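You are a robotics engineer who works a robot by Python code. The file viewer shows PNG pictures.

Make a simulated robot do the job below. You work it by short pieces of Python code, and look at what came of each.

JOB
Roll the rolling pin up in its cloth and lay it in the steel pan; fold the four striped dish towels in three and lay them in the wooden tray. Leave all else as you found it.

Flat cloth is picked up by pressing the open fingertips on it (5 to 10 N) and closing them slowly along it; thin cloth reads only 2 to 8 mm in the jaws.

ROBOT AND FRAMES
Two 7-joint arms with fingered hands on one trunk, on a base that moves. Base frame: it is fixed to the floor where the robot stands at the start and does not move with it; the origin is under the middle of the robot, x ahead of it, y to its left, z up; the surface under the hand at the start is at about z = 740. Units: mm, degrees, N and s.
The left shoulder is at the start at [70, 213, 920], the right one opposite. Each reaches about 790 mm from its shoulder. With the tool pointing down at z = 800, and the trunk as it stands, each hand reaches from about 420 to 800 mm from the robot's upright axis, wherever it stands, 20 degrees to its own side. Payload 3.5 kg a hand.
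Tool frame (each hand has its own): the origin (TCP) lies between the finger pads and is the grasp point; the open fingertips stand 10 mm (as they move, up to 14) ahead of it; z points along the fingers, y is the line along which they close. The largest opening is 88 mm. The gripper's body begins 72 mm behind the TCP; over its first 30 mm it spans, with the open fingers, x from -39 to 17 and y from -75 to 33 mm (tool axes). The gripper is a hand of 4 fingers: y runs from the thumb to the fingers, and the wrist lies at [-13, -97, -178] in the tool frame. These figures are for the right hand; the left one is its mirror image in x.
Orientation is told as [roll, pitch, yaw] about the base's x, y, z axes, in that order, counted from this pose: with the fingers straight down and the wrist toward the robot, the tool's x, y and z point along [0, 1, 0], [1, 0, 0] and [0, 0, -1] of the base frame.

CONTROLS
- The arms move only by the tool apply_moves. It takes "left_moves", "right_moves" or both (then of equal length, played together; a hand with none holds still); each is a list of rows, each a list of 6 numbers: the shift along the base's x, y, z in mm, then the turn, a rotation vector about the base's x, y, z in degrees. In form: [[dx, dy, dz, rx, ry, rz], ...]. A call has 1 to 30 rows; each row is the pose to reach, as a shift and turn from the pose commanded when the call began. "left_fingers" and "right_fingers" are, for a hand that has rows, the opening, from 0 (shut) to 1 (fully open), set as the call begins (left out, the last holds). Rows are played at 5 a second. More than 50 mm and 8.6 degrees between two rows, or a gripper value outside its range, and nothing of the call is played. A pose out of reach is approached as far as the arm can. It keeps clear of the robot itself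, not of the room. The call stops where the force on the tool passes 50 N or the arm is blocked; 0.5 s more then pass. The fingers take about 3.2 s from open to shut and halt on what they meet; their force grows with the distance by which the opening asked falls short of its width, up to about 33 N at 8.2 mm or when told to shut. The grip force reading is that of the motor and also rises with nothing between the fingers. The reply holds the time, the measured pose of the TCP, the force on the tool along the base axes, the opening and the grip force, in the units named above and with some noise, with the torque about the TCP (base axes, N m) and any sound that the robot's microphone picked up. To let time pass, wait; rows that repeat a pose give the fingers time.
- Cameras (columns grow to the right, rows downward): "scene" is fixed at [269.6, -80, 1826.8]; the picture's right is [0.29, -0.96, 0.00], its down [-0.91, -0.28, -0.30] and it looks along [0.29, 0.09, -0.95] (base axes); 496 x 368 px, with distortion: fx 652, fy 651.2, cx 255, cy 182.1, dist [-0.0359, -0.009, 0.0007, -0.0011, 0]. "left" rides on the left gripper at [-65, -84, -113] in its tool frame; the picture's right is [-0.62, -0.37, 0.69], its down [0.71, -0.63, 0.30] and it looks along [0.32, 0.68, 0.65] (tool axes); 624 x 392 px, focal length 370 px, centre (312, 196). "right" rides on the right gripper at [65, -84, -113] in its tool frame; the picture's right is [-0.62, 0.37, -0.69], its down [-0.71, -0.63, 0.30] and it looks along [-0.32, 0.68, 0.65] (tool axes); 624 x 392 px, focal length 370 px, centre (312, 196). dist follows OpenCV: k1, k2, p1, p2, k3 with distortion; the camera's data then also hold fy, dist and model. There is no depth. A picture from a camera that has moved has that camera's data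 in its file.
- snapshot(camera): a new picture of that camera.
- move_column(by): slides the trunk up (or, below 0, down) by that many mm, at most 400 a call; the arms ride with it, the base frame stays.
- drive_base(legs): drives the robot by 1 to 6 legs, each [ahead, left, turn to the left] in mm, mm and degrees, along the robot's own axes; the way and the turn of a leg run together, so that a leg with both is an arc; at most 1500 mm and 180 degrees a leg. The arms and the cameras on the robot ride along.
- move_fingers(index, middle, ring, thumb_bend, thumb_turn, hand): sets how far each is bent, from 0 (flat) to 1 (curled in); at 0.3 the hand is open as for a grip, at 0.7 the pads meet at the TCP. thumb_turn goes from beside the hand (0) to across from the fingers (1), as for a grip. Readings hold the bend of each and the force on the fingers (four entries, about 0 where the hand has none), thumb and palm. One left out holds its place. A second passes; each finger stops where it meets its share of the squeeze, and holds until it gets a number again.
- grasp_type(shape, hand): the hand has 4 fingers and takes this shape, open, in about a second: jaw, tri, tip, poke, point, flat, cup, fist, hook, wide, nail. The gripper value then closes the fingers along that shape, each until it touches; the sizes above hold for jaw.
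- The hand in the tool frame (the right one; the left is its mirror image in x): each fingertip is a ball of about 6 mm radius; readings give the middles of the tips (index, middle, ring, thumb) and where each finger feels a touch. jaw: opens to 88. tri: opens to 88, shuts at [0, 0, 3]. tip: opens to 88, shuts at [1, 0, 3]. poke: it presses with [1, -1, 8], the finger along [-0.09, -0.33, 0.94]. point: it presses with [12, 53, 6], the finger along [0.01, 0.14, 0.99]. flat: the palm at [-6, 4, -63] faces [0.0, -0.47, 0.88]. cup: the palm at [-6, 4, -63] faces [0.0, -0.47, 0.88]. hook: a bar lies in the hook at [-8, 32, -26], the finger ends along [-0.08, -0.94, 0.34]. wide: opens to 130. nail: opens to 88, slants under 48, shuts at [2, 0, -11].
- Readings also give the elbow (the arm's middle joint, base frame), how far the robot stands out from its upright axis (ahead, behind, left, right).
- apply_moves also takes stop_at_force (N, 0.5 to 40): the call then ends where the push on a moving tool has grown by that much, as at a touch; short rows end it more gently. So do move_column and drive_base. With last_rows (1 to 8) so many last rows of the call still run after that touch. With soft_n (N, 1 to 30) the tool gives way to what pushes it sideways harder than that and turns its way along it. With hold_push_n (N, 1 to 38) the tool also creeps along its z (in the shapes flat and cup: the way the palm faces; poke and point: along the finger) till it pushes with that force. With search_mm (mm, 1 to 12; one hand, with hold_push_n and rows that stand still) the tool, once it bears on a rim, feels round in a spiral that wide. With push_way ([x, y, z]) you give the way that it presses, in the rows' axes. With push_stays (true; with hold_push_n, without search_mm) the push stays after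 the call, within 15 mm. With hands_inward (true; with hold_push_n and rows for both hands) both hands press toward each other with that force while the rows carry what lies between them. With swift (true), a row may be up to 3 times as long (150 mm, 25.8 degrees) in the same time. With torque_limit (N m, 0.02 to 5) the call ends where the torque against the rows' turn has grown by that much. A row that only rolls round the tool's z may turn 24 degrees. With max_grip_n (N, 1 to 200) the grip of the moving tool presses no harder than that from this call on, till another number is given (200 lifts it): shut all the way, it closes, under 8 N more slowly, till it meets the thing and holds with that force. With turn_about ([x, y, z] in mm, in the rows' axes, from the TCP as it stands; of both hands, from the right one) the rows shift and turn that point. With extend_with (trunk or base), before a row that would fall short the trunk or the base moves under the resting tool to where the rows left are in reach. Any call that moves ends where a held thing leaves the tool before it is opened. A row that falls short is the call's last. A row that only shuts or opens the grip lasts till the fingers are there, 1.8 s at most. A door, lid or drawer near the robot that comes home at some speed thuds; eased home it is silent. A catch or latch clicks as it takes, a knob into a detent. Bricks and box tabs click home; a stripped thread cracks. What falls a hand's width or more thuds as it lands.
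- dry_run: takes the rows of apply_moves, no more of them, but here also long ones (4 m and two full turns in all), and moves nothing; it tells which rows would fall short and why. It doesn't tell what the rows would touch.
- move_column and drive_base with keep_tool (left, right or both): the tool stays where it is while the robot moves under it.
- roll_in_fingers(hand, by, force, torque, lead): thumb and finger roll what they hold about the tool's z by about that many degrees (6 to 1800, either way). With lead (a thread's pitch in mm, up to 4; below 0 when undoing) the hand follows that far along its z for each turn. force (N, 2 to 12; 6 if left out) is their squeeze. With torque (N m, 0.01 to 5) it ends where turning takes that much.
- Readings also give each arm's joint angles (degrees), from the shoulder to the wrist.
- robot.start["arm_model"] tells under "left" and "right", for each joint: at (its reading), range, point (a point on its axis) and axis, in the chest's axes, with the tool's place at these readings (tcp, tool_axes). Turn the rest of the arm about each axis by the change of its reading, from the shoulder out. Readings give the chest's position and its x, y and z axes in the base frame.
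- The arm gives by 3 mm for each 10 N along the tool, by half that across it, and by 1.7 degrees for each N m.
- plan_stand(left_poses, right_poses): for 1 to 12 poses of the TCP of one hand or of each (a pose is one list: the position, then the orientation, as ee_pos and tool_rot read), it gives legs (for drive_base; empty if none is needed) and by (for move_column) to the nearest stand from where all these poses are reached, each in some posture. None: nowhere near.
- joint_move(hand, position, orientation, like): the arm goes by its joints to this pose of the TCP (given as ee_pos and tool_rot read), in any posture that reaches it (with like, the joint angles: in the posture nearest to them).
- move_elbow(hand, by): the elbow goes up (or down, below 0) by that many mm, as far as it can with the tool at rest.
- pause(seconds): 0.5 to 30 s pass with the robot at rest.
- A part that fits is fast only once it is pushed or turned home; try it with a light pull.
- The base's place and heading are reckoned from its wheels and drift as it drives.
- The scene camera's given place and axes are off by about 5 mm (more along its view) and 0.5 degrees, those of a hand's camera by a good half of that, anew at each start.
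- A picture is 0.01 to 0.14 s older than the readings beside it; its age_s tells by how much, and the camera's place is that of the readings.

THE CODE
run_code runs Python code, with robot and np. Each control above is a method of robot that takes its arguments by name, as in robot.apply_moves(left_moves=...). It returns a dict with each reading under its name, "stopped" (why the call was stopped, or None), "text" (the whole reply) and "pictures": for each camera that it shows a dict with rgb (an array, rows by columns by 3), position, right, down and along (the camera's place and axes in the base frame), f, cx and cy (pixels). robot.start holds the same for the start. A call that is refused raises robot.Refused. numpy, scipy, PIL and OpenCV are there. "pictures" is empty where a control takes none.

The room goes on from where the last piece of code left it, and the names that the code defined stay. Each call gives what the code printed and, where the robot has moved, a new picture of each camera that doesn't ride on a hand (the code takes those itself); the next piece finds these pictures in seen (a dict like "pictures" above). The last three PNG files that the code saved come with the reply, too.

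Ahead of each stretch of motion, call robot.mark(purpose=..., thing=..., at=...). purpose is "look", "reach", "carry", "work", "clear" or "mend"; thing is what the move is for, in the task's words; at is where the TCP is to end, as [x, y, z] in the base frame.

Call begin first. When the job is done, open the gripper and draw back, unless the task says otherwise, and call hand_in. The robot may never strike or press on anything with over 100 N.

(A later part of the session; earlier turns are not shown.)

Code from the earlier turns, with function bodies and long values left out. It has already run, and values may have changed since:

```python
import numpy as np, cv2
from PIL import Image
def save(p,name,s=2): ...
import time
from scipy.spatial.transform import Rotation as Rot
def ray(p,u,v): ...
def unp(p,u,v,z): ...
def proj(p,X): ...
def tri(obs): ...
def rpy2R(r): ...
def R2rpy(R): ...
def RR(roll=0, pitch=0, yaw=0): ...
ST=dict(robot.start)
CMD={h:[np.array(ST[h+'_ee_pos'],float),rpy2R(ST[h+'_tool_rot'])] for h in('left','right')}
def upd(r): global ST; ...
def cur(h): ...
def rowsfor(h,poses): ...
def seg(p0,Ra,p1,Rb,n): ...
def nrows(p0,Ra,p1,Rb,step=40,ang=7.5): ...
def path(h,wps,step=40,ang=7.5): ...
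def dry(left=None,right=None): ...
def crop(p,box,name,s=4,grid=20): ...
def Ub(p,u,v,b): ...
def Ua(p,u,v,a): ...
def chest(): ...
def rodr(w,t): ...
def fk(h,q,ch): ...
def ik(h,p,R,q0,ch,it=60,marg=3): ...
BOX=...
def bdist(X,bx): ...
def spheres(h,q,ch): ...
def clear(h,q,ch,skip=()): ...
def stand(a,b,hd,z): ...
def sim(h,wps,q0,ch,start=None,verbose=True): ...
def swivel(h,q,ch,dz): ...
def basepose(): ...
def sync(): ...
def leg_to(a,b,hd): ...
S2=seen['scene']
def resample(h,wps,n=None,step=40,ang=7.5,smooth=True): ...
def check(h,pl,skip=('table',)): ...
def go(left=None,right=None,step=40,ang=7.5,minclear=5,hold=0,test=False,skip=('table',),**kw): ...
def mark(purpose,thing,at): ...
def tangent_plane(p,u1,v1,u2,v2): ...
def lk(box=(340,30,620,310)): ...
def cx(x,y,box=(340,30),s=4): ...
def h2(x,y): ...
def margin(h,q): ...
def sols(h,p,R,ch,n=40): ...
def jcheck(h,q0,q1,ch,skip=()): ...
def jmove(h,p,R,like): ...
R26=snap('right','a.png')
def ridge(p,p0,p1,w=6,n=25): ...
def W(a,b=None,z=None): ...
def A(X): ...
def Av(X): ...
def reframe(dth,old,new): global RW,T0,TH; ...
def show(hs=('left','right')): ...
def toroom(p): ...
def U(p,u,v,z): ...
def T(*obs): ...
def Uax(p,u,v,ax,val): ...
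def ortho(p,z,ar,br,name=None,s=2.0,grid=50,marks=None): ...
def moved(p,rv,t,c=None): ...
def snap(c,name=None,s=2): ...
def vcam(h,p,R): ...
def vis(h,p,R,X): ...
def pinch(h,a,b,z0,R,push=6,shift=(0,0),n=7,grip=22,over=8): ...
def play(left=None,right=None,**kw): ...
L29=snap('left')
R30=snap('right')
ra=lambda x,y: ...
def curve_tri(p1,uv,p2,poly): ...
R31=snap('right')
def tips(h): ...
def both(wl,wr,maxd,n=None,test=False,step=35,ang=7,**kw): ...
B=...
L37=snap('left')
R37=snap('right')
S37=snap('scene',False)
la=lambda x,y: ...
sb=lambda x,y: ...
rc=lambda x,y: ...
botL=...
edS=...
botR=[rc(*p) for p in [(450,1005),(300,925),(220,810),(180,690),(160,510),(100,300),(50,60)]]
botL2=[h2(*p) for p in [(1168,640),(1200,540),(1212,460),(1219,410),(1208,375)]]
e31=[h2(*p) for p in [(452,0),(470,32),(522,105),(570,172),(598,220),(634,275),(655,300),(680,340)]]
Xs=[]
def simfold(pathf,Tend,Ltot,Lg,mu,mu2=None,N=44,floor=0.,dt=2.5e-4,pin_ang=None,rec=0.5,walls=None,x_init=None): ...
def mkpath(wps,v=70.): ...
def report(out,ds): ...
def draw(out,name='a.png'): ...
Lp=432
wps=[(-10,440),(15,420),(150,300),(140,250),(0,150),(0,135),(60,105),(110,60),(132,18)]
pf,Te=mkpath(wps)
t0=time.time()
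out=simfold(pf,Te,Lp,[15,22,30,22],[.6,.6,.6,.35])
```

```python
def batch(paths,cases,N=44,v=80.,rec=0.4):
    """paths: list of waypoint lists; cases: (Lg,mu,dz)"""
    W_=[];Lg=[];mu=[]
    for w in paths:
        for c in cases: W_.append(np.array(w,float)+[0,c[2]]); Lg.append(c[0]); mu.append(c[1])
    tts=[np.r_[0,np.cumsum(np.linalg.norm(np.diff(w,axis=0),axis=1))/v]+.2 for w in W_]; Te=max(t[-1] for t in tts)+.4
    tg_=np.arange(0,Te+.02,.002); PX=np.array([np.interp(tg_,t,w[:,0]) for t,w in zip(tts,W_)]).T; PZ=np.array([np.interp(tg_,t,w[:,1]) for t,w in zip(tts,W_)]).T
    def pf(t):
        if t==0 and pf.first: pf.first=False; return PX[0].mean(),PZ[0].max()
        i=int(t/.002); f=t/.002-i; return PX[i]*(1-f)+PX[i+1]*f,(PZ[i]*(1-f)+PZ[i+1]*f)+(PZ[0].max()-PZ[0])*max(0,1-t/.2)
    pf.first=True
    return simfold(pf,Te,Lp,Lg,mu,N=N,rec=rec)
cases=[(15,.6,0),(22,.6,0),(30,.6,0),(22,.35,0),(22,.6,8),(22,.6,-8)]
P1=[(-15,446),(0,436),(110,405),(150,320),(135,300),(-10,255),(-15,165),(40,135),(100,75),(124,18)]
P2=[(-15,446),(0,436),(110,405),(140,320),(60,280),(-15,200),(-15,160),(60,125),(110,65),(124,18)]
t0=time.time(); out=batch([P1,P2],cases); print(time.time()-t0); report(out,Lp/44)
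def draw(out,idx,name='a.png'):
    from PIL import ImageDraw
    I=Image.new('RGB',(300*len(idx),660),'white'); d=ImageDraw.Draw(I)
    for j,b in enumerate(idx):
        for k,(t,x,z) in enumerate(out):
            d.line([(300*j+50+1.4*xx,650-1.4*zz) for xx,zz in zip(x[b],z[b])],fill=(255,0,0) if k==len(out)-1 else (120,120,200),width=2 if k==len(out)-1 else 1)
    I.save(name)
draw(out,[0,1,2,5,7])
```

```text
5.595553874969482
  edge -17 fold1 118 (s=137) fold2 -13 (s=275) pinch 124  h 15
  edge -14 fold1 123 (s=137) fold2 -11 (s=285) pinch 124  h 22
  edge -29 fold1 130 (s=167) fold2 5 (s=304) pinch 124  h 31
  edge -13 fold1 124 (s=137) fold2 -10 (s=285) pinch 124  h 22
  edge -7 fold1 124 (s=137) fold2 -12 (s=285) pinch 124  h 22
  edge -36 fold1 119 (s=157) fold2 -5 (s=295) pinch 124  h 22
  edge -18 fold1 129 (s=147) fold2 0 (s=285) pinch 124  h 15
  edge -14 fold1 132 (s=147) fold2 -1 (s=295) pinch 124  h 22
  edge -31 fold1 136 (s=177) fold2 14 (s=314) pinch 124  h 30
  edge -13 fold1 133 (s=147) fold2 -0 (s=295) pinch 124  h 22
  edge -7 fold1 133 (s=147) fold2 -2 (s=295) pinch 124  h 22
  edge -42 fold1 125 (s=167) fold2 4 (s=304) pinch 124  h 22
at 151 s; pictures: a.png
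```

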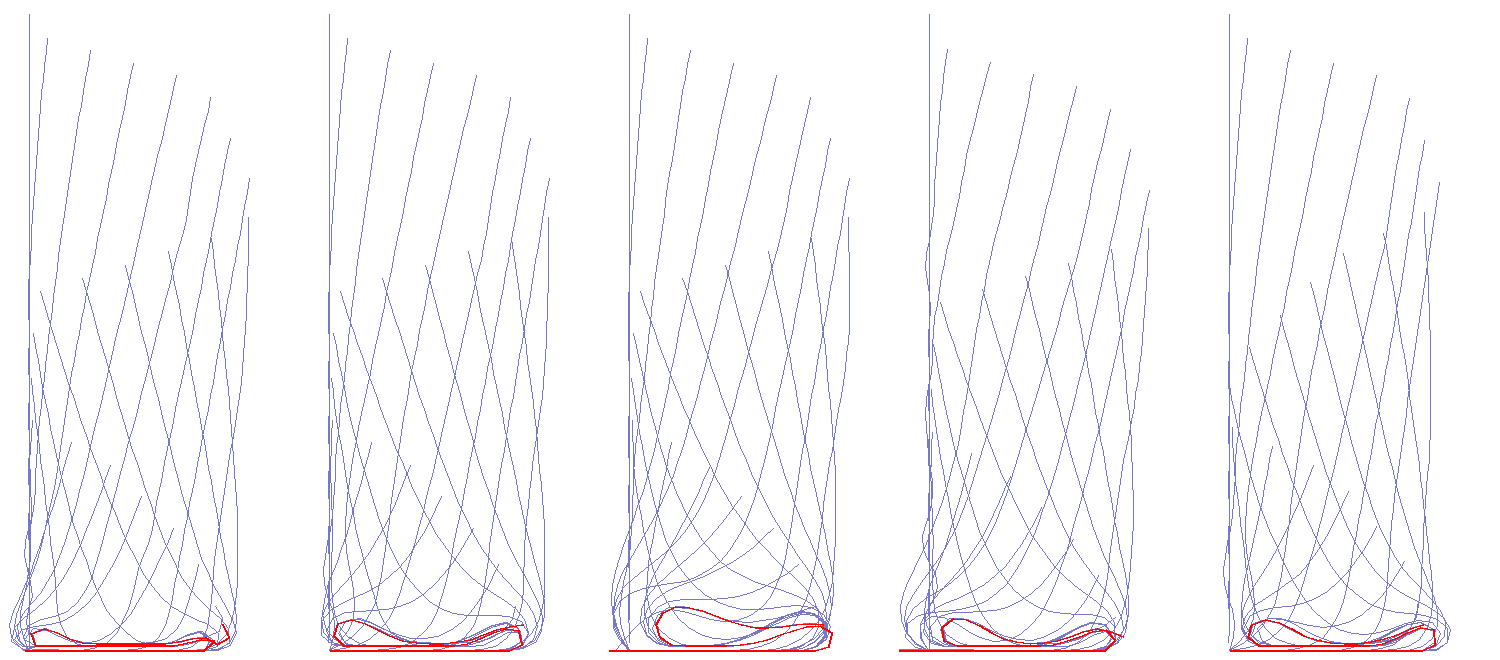

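```python
import inspect
def simfold(pathf,Tend,Ltot,Lg,mu,N=44,floor=0.,dt=2.2e-4,rec=0.5,g=9810.,damp=2.5,wall=-45.):
    Lg=np.array(Lg,float); Bn=len(Lg); mu=np.array(mu,float)[:,None]
    ds=Ltot/N; Bs=(g*Lg**3)[:,None]; ks=0.25/dt**2; kc=0.06/dt**2; th=2.5
    p0=pathf(0); x=np.tile(p0[0]*np.ones(N+1),(Bn,1)); z=np.tile(p0[1]-ds*np.arange(N,-1,-1),(Bn,1)); vx=np.zeros_like(x); vz=np.zeros_like(x)
    out=[]; ii=np.arange(N+1); bi=np.arange(Bn)[:,None]; valid=(ii[None,:N]<ii[:,None]-3)[None]; angp=np.zeros((Bn,N-1))
    for k in range(int(Tend/dt)+1):
        t=k*dt
        dx=np.diff(x);dz=np.diff(z); l=np.hypot(dx,dz); tx=dx/l;tz=dz/l
        f=ks*(l-ds)+0.1/dt*(np.diff(vx)*tx+np.diff(vz)*tz)
        ang=np.arctan2(tx[:,:-1]*tz[:,1:]-tz[:,:-1]*tx[:,1:],tx[:,:-1]*tx[:,1:]+tz[:,:-1]*tz[:,1:])
        M=np.zeros_like(x); M[:,1:-1]=Bs*(ang+0.004*(ang-angp)/dt)/ds; angp=ang
        Q=-np.diff(M)/ds/ds
        fx=f*tx-Q*tz; fz=f*tz+Q*tx
        ax=np.zeros_like(x);az=np.full_like(x,-g); ax[:,:-1]+=fx;ax[:,1:]-=fx;az[:,:-1]+=fz;az[:,1:]-=fz
        ax+=np.where((x<wall)&(z<58),kc*(wall-x),0)
        if k%30==0:
            xs0,xs1=x[:,None,:-1],x[:,None,1:]; u=(x[:,:,None]-xs0)/np.where(abs(xs1-xs0)<4,1e9,xs1-xs0)
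            zz=z[:,None,:-1]+u*dz[:,None,:]; ok=valid&(u>=-.05)&(u<=1.05)&(abs(xs1-xs0)>=4)&(zz<z[:,:,None]+3)
            zz=np.where(ok,zz,-1e3); J=zz.argmax(2); has=zz.max(2)>-500; Uu=np.clip(np.take_along_axis(u,J[:,:,None],2)[:,:,0],0,1); idx=(bi*(N+1)+J).ravel()
        zs=np.where(has,z[bi,J]*(1-Uu)+z[bi,J+1]*Uu+th,floor); vs=np.where(has,vx[bi,J],0)
        Nn=np.maximum(0,kc*(zs-z)-0.05/dt*vz*(zs>z)); az+=Nn
        R_=np.where(has,Nn,0)
        az-=(np.bincount(idx,(R_*(1-Uu)).ravel(),x.size)+np.bincount(idx+1,(R_*Uu).ravel(),x.size)).reshape(x.shape)
        vx+=dt*(ax-damp*vx); vz+=dt*(az-damp*vz)
        fr=np.clip((vs-vx)*np.where(has,.5,1),-mu*Nn*dt,mu*Nn*dt); vx+=fr
        vx-=np.bincount(idx,np.where(has,fr,0).ravel(),x.size).reshape(x.shape)
        x+=dt*vx; z+=dt*vz; p=pathf(t); vx[:,-1]=0;vz[:,-1]=0; x[:,-1]=p[0]; z[:,-1]=p[1]
        if k%int(rec/dt)==0 or k==int(Tend/dt): out.append((t,x.copy(),z.copy()))
    return out
P1=[(-25,450),(-10,440),(110,408),(135,320),(120,300),(-20,255),(-22,165),(30,135),(90,75),(112,18)]
P2=[(-30,445),(120,415),(140,320),(120,300),(-20,255),(-22,165),(30,135),(90,75),(112,18)]
t0=time.time(); out=batch([P1,P2],cases); print(time.time()-t0); report(out,Lp/44); draw(out,[0,1,2,5,7])
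```

```text
6.413613796234131
  edge 41 fold1 122 (s=88) fold2 -33 (s=245) pinch 112  h 12
  edge 33 fold1 112 (s=88) fold2 -41 (s=245) pinch 112  h 19
  edge 24 fold1 111 (s=88) fold2 -43 (s=265) pinch 112  h 27
  edge 38 fold1 136 (s=98) fold2 -17 (s=265) pinch 112  h 20
  edge 42 fold1 111 (s=69) fold2 -41 (s=236) pinch 112  h 19
  edge 19 fold1 106 (s=88) fold2 -45 (s=255) pinch 112  h 25
  edge 60 fold1 135 (s=79) fold2 -32 (s=255) pinch 112  h 12
  edge 52 fold1 127 (s=79) fold2 -35 (s=245) pinch 112  h 19
  edge 45 fold1 123 (s=79) fold2 -38 (s=245) pinch 112  h 27
  edge 61 fold1 141 (s=88) fold2 -20 (s=255) pinch 112  h 19
  edge 63 fold1 130 (s=69) fold2 -34 (s=236) pinch 112  h 19
  edge 42 fold1 126 (s=88) fold2 -32 (s=255) pinch 112  h 19
at 151 s; pictures: a.png
```

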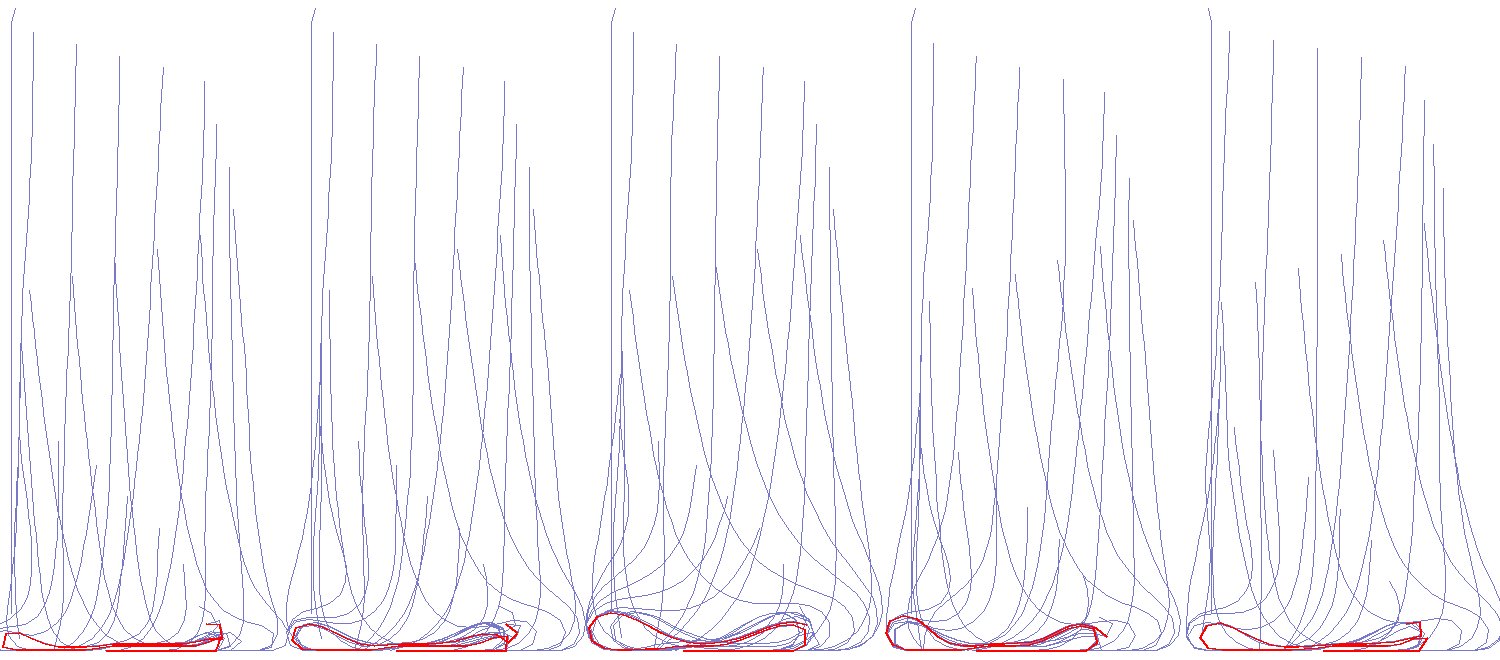

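```python
def meas(out):
    t,x,z=out[-1]; N=x.shape[1]-1; i1=x[:,:N*6//10].argmax(1); f1=x[np.arange(len(x)),i1]
    f2=np.array([x[b,i1[b]:].min() for b in range(len(x))]); back=x[:,0]-x[:,:8].min(1)
    return x[:,0],f1,f2,back
paths=[];tags=[]
for sl in (0.5,0.8):
  for zc,xc in ((300,130),(280,130),(280,90)):
    for ze in (190,):
        P_=[(-45,452),(-35,442),(-35+50/sl,392),(xc,zc+30),(xc,zc),(-15,ze),(-20,160),(30,132),(90,75),(118,18)]; paths.append(P_); tags.append((sl,zc,xc,ze))
t0=time.time(); out=batch(paths,cases); print(time.time()-t0)
e,f1,f2,bk=[v.reshape(len(paths),-1) for v in meas(out)]
for i,tg_ in enumerate(tags): print(tg_,'edge',np.round(e[i]),'l1',np.round(f1[i]-e[i]),'f2-e',np.round(f2[i]-e[i]),'curl',np.round(bk[i]))
draw(out,[1,7,13,19,25])
```

```text
8.948870658874512
(0.5, 300, 130, 190) edge [-31. -32. -31. -24. -10. -40.] l1 [147. 141. 145. 135. 120. 147.] f2-e [22. 12. 19.  2. -6. 23.] curl [0. 0. 0. 0. 0. 0.]
(0.5, 280, 130, 190) edge [-32. -33. -31. -24. -10. -40.] l1 [147. 142. 145. 134. 128. 147.] f2-e [25. 13. 20.  1.  2. 24.] curl [0. 0. 0. 0. 0. 0.]
(0.5, 280, 90, 190) edge [-31. -33. -31. -24. -11. -41.] l1 [143. 140. 145. 135. 125. 147.] f2-e [ 19.  12.  20.   2. -13.  23.] curl [0. 0. 0. 0. 0. 0.]
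(0.8, 300, 130, 190) edge [-41. -42. -41. -41. -27. -42.] l1 [147. 145. 154. 144. 136. 150.] f2-e [30. 21. 32. 19. 14. 27.] curl [0. 0. 0. 0. 0. 0.]
(0.8, 280, 130, 190) edge [-40. -42. -41. -42. -27. -43.] l1 [155. 145. 154. 144. 136. 152.] f2-e [36. 21. 32. 19. 15. 29.] curl [0. 0. 0. 0. 0. 0.]
(0.8, 280, 90, 190) edge [-41. -42. -41. -42. -28. -42.] l1 [147. 145. 154. 144. 133. 148.] f2-e [26. 21. 33. 20.  2. 25.] curl [0. 0. 0. 0. 0. 0.]
at 151 s; pictures: a.png
```

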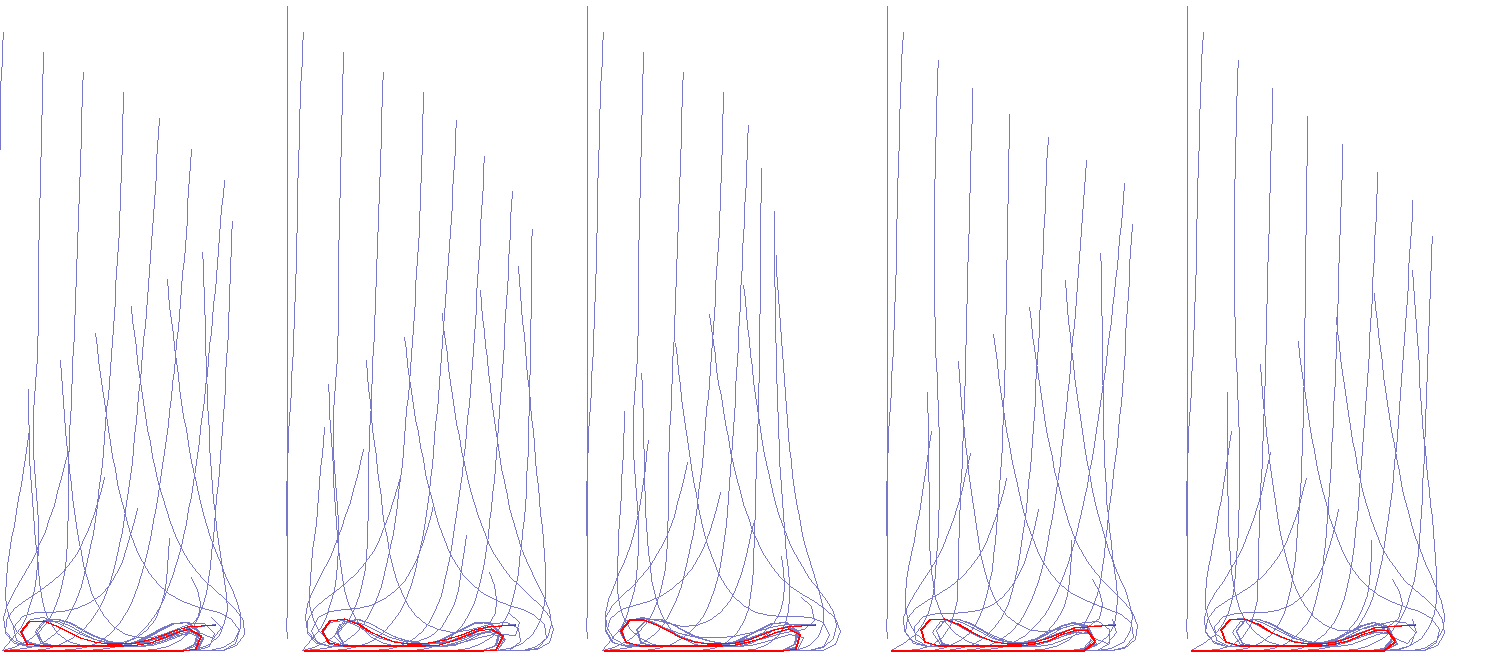

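```python
crop(S2,(0,290,260,368),'a.png',5,20)
def in_base(X,bx=51.8,by=93.9,hd=-20.5):
    c,s=np.cos(np.radians(hd)),np.sin(np.radians(hd)); d=X[:2]-[bx,by]; return np.array([c*d[0]+s*d[1],-s*d[0]+c*d[1]])
for z in (150,300,450):
    print(z,[np.round(in_base(unp(S2,u,v,z))) for u,v in [(100,366),(125,354),(150,347),(200,353),(222,367)]])
print('leg foot',[U(L29,*h2(*p),0) for p in [(1200,343),(1226,335)]],'cork corner',U(L29,*h2(1205,0),700), U(L29,*h2(1110,70),690))
print('green table leg',U(toroom(R26) if 'tool' not in R26 else R26,*h2(60,712),0))
```

```text
150 [array([ 75., 253.]), array([135., 223.]), array([186., 184.]), array([251.,  76.]), array([258.,  11.])]
300 [array([ 92., 223.]), array([147., 195.]), array([193., 160.]), array([252.,  61.]), array([259.,   2.])]
450 [array([109., 192.]), array([158., 167.]), array([200., 136.]), array([254.,  47.]), array([259.,  -6.])]
leg foot [array([ 223.7, -250.3,    0. ]), array([ 192.2, -239.5,    0. ])] cork corner [ 111.8 -224.2  700. ] [ 188.4 -239.   690. ]
green table leg [ 418.3 -194.3    0. ]
at 151 s; pictures: a.png
```

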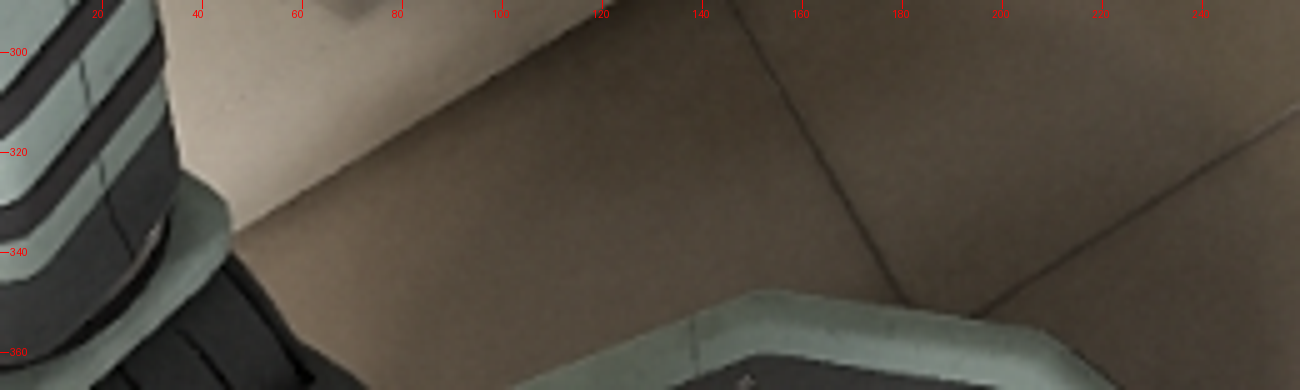

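```python
def simboth(ch,seq,bc,half,verbose=True,q0=None):
    qs={}
    for h,s in(('left',1),('right',-1)):
        wps=[(str((a,z)),W(a,bc+s*half,z),RR(-s*r_,p_,-s*y_)) for a,z,r_,p_,y_ in seq]
        if verbose: print(h)
        qs[h],_=sim(h,wps,q0[h] if q0 else ST[h+'_joint angles'],ch,verbose=verbose)
    return qs
BOX['tray']=([462,-820,1170],[470,-464,1234]); BOX['trayL']=([462,-470,1170],[680,-464,1234]); BOX['trayR']=([462,-820,1170],[680,-814,1234])
seqz=[(420,1690,5,-52,25),(489,1692,5,-55,25),(489,1632,5,-45,25),(562,1572,5,-42,25),(632,1510,5,-42,25),(632,1470,5,-35,25),(560,1410,5,-12,30),(507,1370,3,-3,30),(502,1340,3,-3,30),(560,1312,0,-8,25),(605,1255,0,-12,20),(616,1198,0,-12,15)]
for a in (-45,-75):
    print('base a',a); simboth(stand(a,-642,0,1269),seqz,-642,120)
```

```text
base a -45
left
   (420, 1690) err 0/0 q [165.  31.  79.  65.  52. -20. -50.] elbow [  97. -300. 1526.] (282, 'bwall', 'palm')
   (489, 1692) err 0/0 q [157.  27.  77.  55.  43. -20. -55.] elbow [ 136. -322. 1521.] (256, 'bwall', 'palm')
   (489, 1632) err 0/0 q [157.  29.  76.  62.  49. -22. -53.] elbow [ 136. -311. 1517.] (250, 'bwall', 'palm')
   (562, 1572) err 0/0 q [147.  27.  73.  58.  42. -21. -56.] elbow [ 180. -320. 1496.] (175, 'bwall', 'palm')
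   (632, 1510) err 0/0 q [136.  25.  72.  53.  33. -19. -59.] elbow [ 223. -330. 1464.] (105, 'bwall', 'palm')
   (632, 1470) err 0/0 q [135.  24.  70.  53.  37. -22. -59.] elbow [ 227. -334. 1462.] (100, 'bwall', 'palm')
   (560, 1410) err 0/0 q [141.  20.  62.  55.  54. -40. -62.] elbow [ 212. -351. 1484.] (116, 'bwall', 'palm')
   (507, 1370) err 0/0 q [145.  25.  64.  71.  61. -36. -59.] elbow [ 195. -330. 1490.] (167, 'bwall', 'palm')
   (502, 1340) err 0/0 q [142.  29.  66.  80.  60. -30. -55.] elbow [ 197. -309. 1477.] (151, 'tray', 'palm')
   (560, 1312) err 0/0 q [136.  26.  64.  76.  54. -20. -54.] elbow [ 222. -321. 1461.] (123, 'trayL', 'palm')
   (605, 1255) err 0/0 q [128.  26.  63.  76.  46.  -8. -51.] elbow [ 248. -322. 1430.] (65, 'trayL', 'palm')
   (616, 1198) err 0/0 q [122.  26.  62.  79.  44.   1. -46.] elbow [ 264. -324. 1407.] (14, 'trayL', 'palm')
right
   (420, 1690) err 0/0 q [165.  31.  79.  65.  52. -20. -51.] elbow [  98. -984. 1526.] (275, 'bwall', 'palm')
   (489, 1692) err 0/0 q [157.  27.  77.  55.  43. -20. -55.] elbow [ 137. -962. 1521.] (256, 'bwall', 'palm')
   (489, 1632) err 0/0 q [157.  29.  76.  62.  49. -22. -54.] elbow [ 136. -973. 1516.] (250, 'bwall', 'palm')
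   (562, 1572) err 0/0 q [147.  27.  74.  58.  42. -21. -57.] elbow [ 180. -965. 1496.] (175, 'bwall', 'palm')
   (632, 1510) err 0/0 q [136.  25.  72.  53.  33. -19. -60.] elbow [ 223. -954. 1464.] (105, 'bwall', 'palm')
   (632, 1470) err 0/0 q [135.  24.  70.  53.  37. -22. -60.] elbow [ 228. -950. 1462.] (100, 'bwall', 'palm')
   (560, 1410) err 0/0 q [141.  20.  63.  55.  54. -40. -62.] elbow [ 212. -933. 1484.] (116, 'bwall', 'palm')
   (507, 1370) err 0/0 q [144.  25.  64.  71.  61. -36. -59.] elbow [ 195. -954. 1489.] (167, 'bwall', 'palm')
   (502, 1340) err 0/0 q [142.  29.  67.  80.  60. -30. -56.] elbow [ 197. -975. 1477.] (151, 'tray', 'palm')
   (560, 1312) err 0/0 q [136.  26.  65.  76.  54. -20. -54.] elbow [ 222. -963. 1460.] (123, 'trayR', 'palm')
   (605, 1255) err 0/0 q [128.  26.  63.  76.  46.  -8. -51.] elbow [ 248. -963. 1429.] (65, 'trayR', 'palm')
   (616, 1198) err 0/0 q [122.  26.  62.  79.  44.   1. -46.] elbow [ 264. -961. 1406.] (14, 'trayR', 'palm')
base a -75
left
   (420, 1690) err 0/0 q [162.  28.  78.  59.  49. -22. -53.] elbow [  84. -314. 1527.] (307, 'bwall', 'palm')
   (489, 1692) err 0/0 q [154.  22.  75.  46.  40. -24. -57.] elbow [ 125. -344. 1521.] (256, 'bwall', 'palm')
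   (489, 1632) err 0/0 q [154.  25.  74.  53.  46. -25. -56.] elbow [ 124. -331. 1517.] (250, 'bwall', 'palm')
   (562, 1572) err 0/0 q [144.  21.  71.  46.  40. -26. -59.] elbow [ 169. -348. 1493.] (175, 'bwall', 'palm')
   (632, 1510) err 0/0 q [132.  17.  69.  37.  31. -27. -62.] elbow [ 214. -369. 1458.] (105, 'bwall', 'palm')
   (632, 1470) err 0/0 q [131.  16.  66.  37.  35. -30. -62.] elbow [ 219. -375. 1454.] (100, 'bwall', 'palm')
   (560, 1410) err 0/0 q [137.  13.  56.  40.  50. -48. -64.] elbow [ 203. -388. 1475.] (116, 'bwall', 'palm')
   (507, 1370) err 0/0 q [142.  19.  61.  60.  60. -40. -63.] elbow [ 182. -357. 1486.] (167, 'bwall', 'palm')
   (502, 1340) err 0/0 q [139.  24.  64.  70.  59. -33. -60.] elbow [ 184. -331. 1474.] (151, 'tray', 'palm')
   (560, 1312) err 0/0 q [133.  22.  63.  65.  52. -24. -58.] elbow [ 209. -345. 1455.] (123, 'trayL', 'palm')
   (605, 1255) err 0/0 q [125.  21.  63.  65.  45. -12. -55.] elbow [ 234. -345. 1421.] (65, 'trayL', 'palm')
   (616, 1198) err 0/0 q [119.  21.  62.  68.  43.  -3. -50.] elbow [ 247. -346. 1396.] (14, 'trayL', 'palm')
right
   (420, 1690) err 0/0 q [162.  28.  78.  59.  49. -21. -53.] elbow [  84. -970. 1527.] (300, 'bwall', 'palm')
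   (489, 1692) err 0/0 q [154.  22.  75.  46.  40. -23. -57.] elbow [ 125. -940. 1521.] (256, 'bwall', 'palm')
   (489, 1632) err 0/0 q [154.  25.  74.  53.  46. -25. -56.] elbow [ 124. -953. 1516.] (250, 'bwall', 'palm')
   (562, 1572) err 0/0 q [144.  21.  71.  46.  40. -26. -59.] elbow [ 169. -936. 1493.] (175, 'bwall', 'palm')
   (632, 1510) err 0/0 q [132.  17.  70.  37.  31. -27. -62.] elbow [ 214. -915. 1457.] (105, 'bwall', 'palm')
   (632, 1470) err 0/0 q [131.  16.  67.  36.  35. -30. -62.] elbow [ 219. -909. 1454.] (100, 'bwall', 'palm')
   (560, 1410) err 0/0 q [137.  13.  56.  40.  50. -48. -64.] elbow [ 203. -895. 1475.] (116, 'bwall', 'palm')
   (507, 1370) err 0/0 q [141.  19.  61.  60.  60. -40. -63.] elbow [ 183. -927. 1485.] (167, 'bwall', 'palm')
   (502, 1340) err 0/0 q [139.  24.  65.  70.  59. -33. -60.] elbow [ 184. -953. 1474.] (151, 'tray', 'palm')
   (560, 1312) err 0/0 q [133.  22.  63.  65.  53. -23. -58.] elbow [ 209. -939. 1454.] (123, 'trayR', 'palm')
   (605, 1255) err 0/0 q [125.  21.  63.  65.  45. -12. -55.] elbow [ 234. -939. 1420.] (65, 'trayR', 'palm')
   (616, 1198) err 0/0 q [119.  21.  62.  68.  43.  -3. -51.] elbow [ 248. -939. 1396.] (14, 'trayR', 'palm')
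at 151 s; pictures: none, as the robot has not moved
```

```python
def legs_to(pts):
    a0,b0,h0=basepose(); out=[]
    for a,b,hd in pts:
        t=hd-h0; d=np.array([a-a0,b-b0]); m=np.radians(h0+t/2)
        v=np.array([[np.cos(m),np.sin(m)],[-np.sin(m),np.cos(m)]])@d/np.sinc(np.radians(t/2)/np.pi)
        out.append([float(v[0]),float(v[1]),float(t)]); a0,b0,h0=a,b,hd
    return out
def drive(pts):
    rel={h:None for h in CMD}
    def bT():
        x,y,hd=ST['robot x, y, heading']; return np.array([x,y,0.]),Rot.from_euler('z',hd,degrees=True).as_matrix()
    r=upd(robot.drive_base(legs=legs_to(pts))); 
    for h in CMD:
        p,R=cur(h); F=np.array(ST[h+'_contact_force']); CMD[h]=[p-0.2*F*(np.linalg.norm(F)>1.2),R]
    show(); return r
mark('carry','blue dish towel',(400,-762,1470))
r=drive([(-130,-270,0),(-78,-642,0)])
L38=snap('left'); R38=snap('right')
```

```text
t 156.2 stop  base [ -88.5 -630.7   -0.9] chest z 1268.8
  left [ 388.6 -506.8 1469. ] rpy [ -4.8  -2.7 -34.7] F [ 0.5 -1.5 -0.1] w 0.0 gf 21.7 elb [ 101. -336. 1530.] q [160.  22.  59.  63.  72. -56. -67.]
  right [ 389.8 -747.3 1470.9] rpy [ 5.  -2.9 35.3] F [ 0.   1.8 -0.4] w 0.0 gf 22.3 elb [  97. -911. 1532.] q [158.  18.  60.  60.  69. -58. -66.]
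pic 69 left at [ 283.6 -499.3 1583.4]
pic 70 right at [ 283.6 -752.2 1585.8]
at 158 s; pictures: scene, left.png, right.png
```

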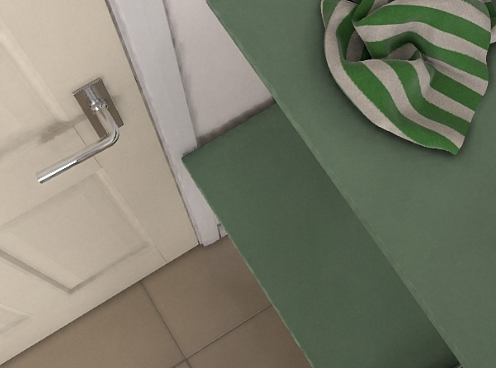

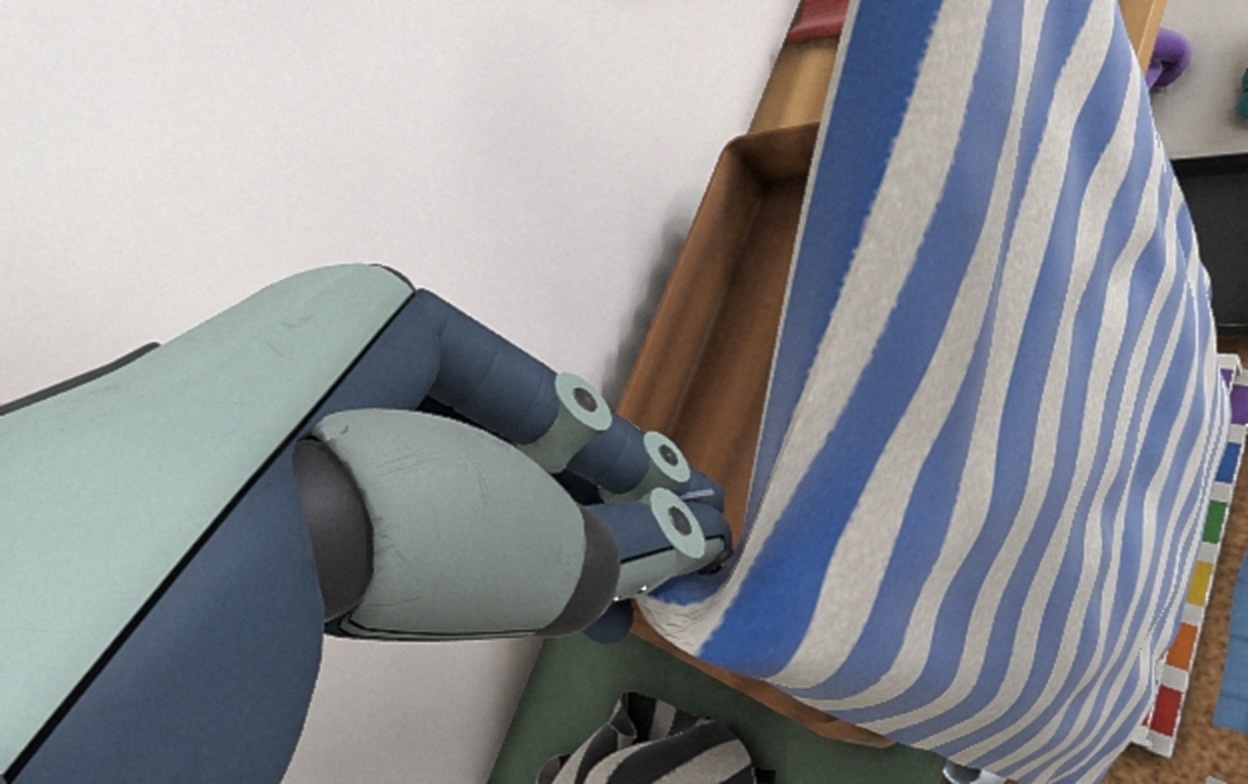

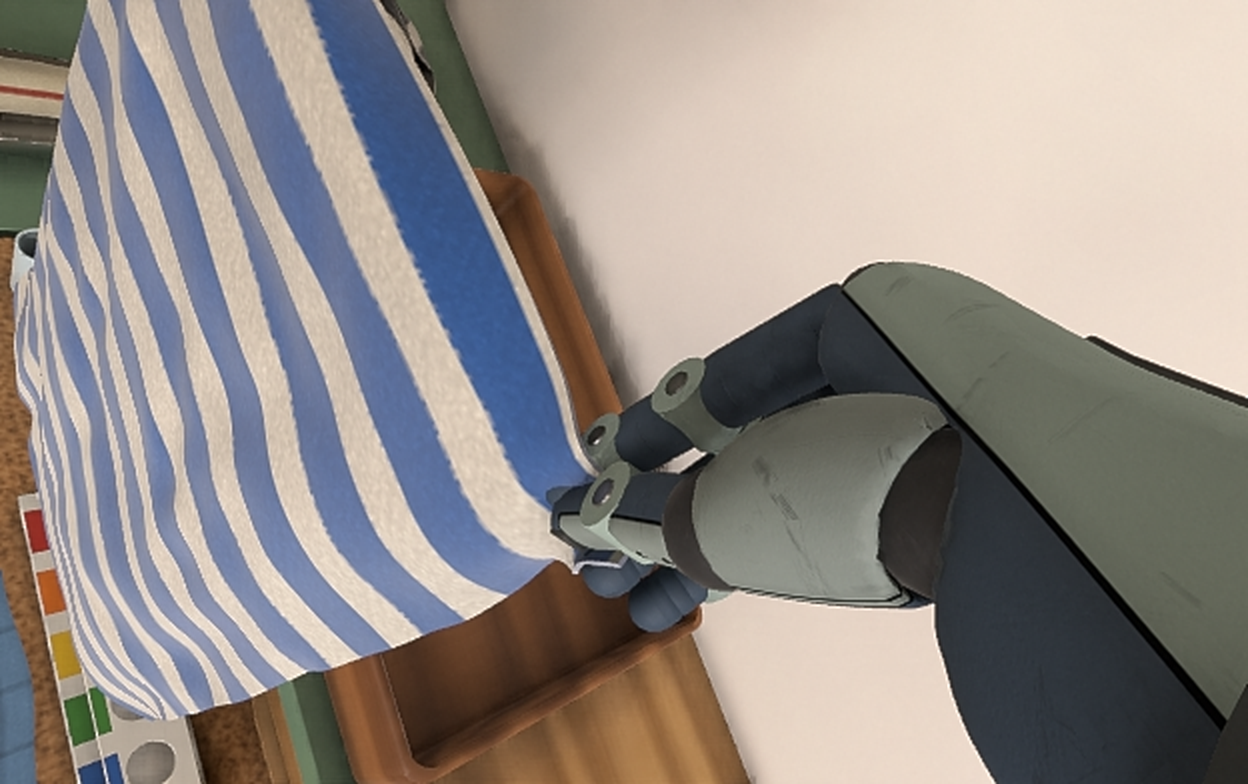

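```python
print('BR',T((L38,*h2(724,140)),(R38,*h2(706,622))))
def both_ortho(ps,z,ar,br,name,s=2.5,grid=20):
    ims=[]
    for i,p in enumerate(ps):
        ortho(p,z,ar,br,'_t.png',s,grid); ims.append(Image.open('_t.png').copy())
    I=Image.new('RGB',(ims[0].width,sum(i.height for i in ims)))
    for k,i in enumerate(ims): I.paste(i,(0,k*ims[0].height))
    I.save(name); import os; os.remove('_t.png')
both_ortho([L38,R38],1232,(420,730),(-860,-400),'a.png',s=2.4)
both_ortho([L38,R38],1174,(420,760),(-900,-360),'b.png',s=2)
```

```text
BR (array([ 681.5, -816.1, 1236. ]), [array([1.5, 0.5]), array([ 1.8, -0.8])])
at 158 s; pictures: a.png, b.png
```

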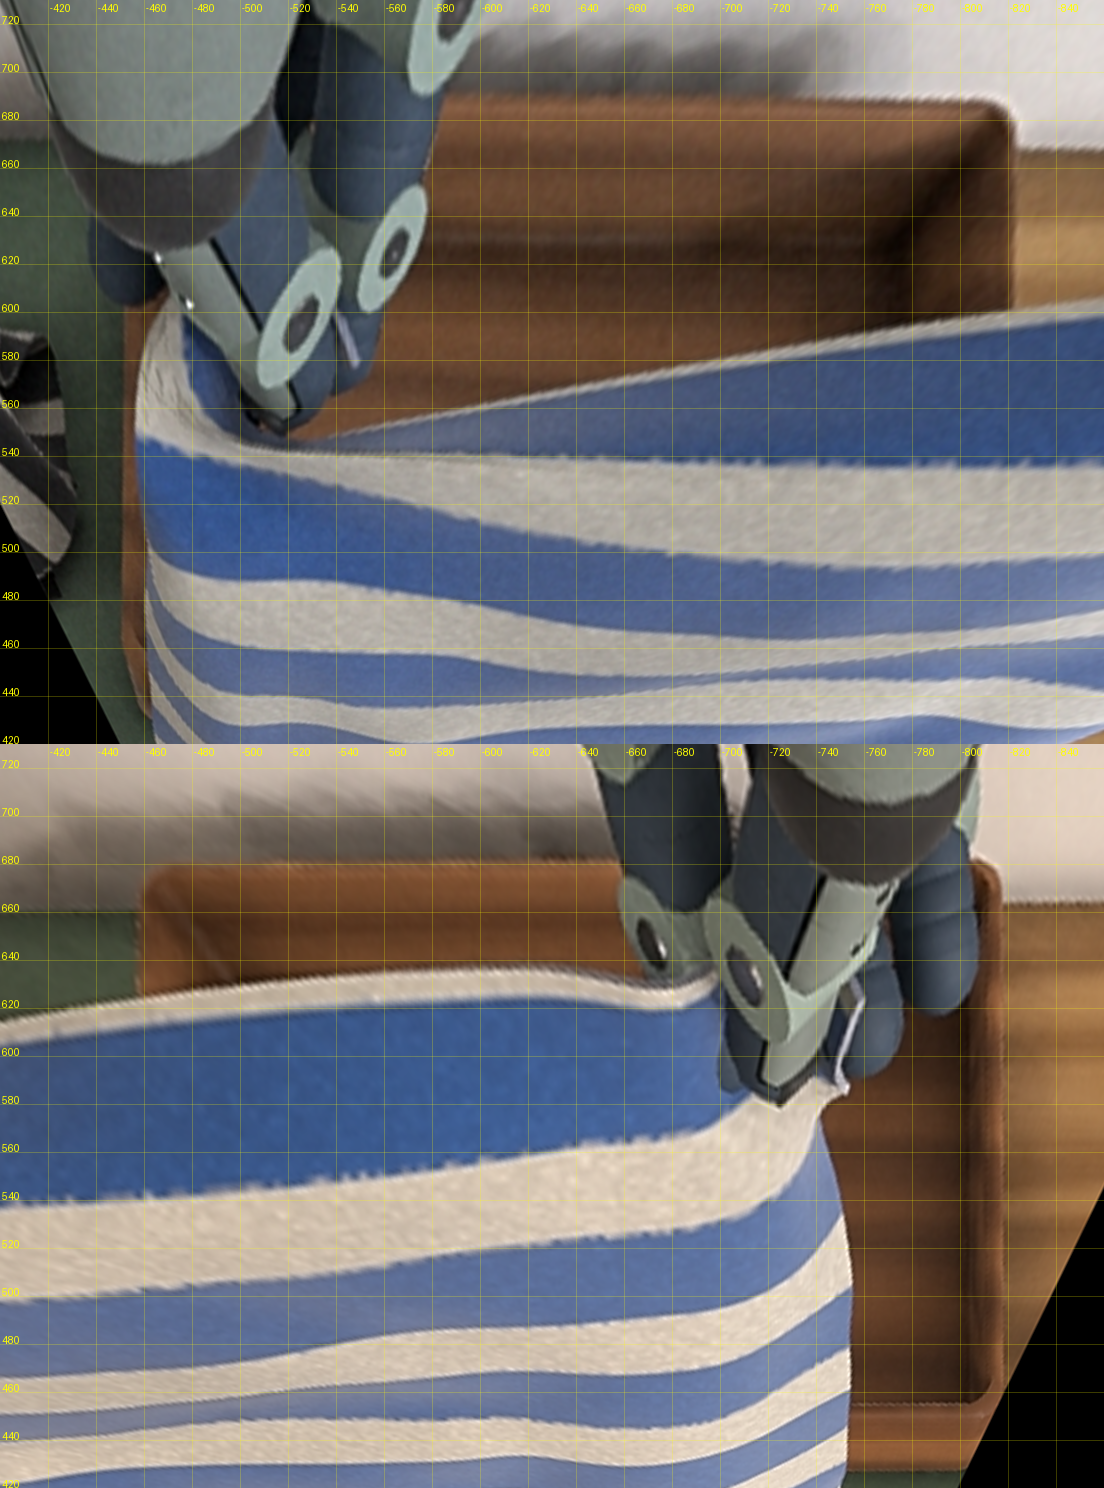

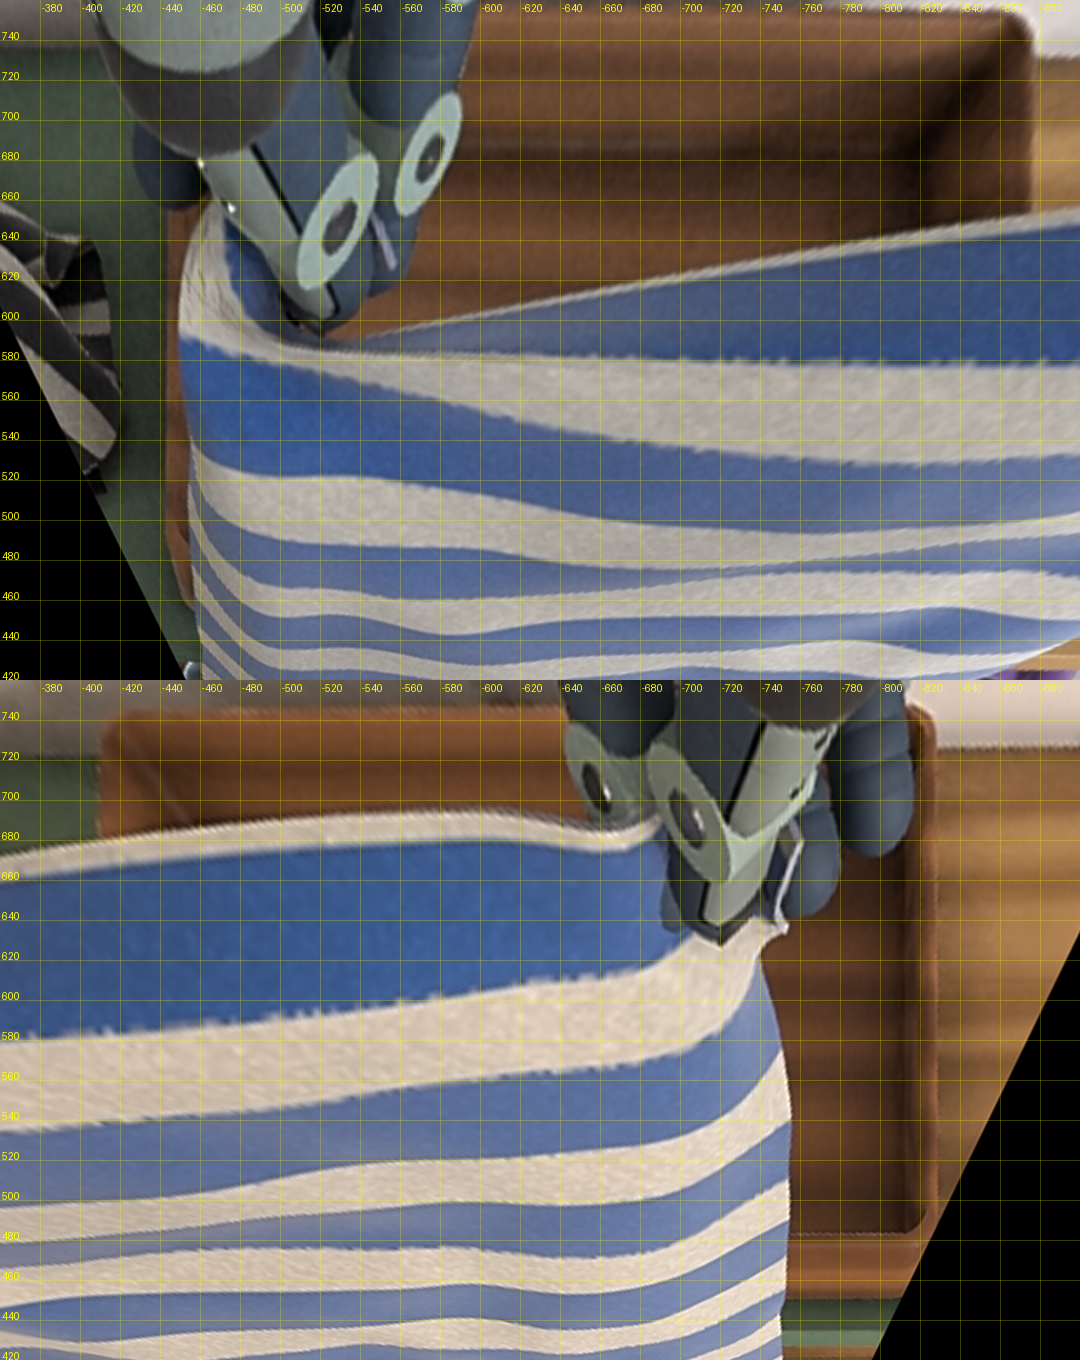

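```python
BOX['tray']=([449,-819,1170],[456,-453,1234]); BOX['trayL']=([449,-460,1170],[684,-453,1234]); BOX['trayR']=([449,-819,1170],[684,-811,1234]); BOX['trayB']=([677,-819,1170],[684,-453,1234]); BOX['shelf']=([434,-1500,1148],[760,560,1174])
def two(seq,bc,half,dz=0,da=0):
    wl=[(W(a+da,bc+half,z+dz),RR(-r_,p_,-y_)) for a,z,r_,p_,y_ in seq]; wr=[(W(a-da,bc-half,z-dz),RR(r_,p_,y_)) for a,z,r_,p_,y_ in seq]; return wl,wr
BC,HALF,DZ=-640,119.5,4
mark('carry','blue dish towel',(494,BC-HALF,1640))
wl,wr=two([(392,1560,5,-28,30),(396,1665,5,-50,25),(430,1692,5,-53,25),(490,1690,5,-55,25)],BC,HALF,DZ)
if both(wl,wr,243,test=True,step=28): both(wl,wr,243,step=28)
show(); L39=snap('left'); R39=snap('right')
```

```text
12 rows, dist 239 241 (np.float64(0.07202460054494296), (255, 'bwall', 'palm'), array([154.,  20.,  74.,  43.,  40., -24., -57.])) (np.float64(0.07195214527816686), (255, 'bwall', 'palm'), array([152.,  21.,  76.,  43.,  38., -25., -58.])) every row is in reach
t 161.8 stop  base [ -88.5 -630.7   -0.9] chest z 1269.2
  left [ 491.3 -520.3 1693.7] rpy [ -5.1 -55.1 -24.8] F [-0.2 -0.2 -0.1] w 0.0 gf 22.1 elb [ 121. -343. 1524.] q [154.  21.  73.  44.  39. -24. -56.]
  right [ 492.2 -757.3 1684.6] rpy [  5. -55.  25.] F [ 0.9  1.4 -0.2] w 0.0 gf 21.8 elb [ 113. -931. 1519.] q [153.  22.  73.  46.  36. -25. -55.]
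pic 71 left at [ 334.7 -509.1 1693.7]
pic 72 right at [ 335.1 -768.8 1684.6]
at 163 s; pictures: scene, left.png, right.png
```

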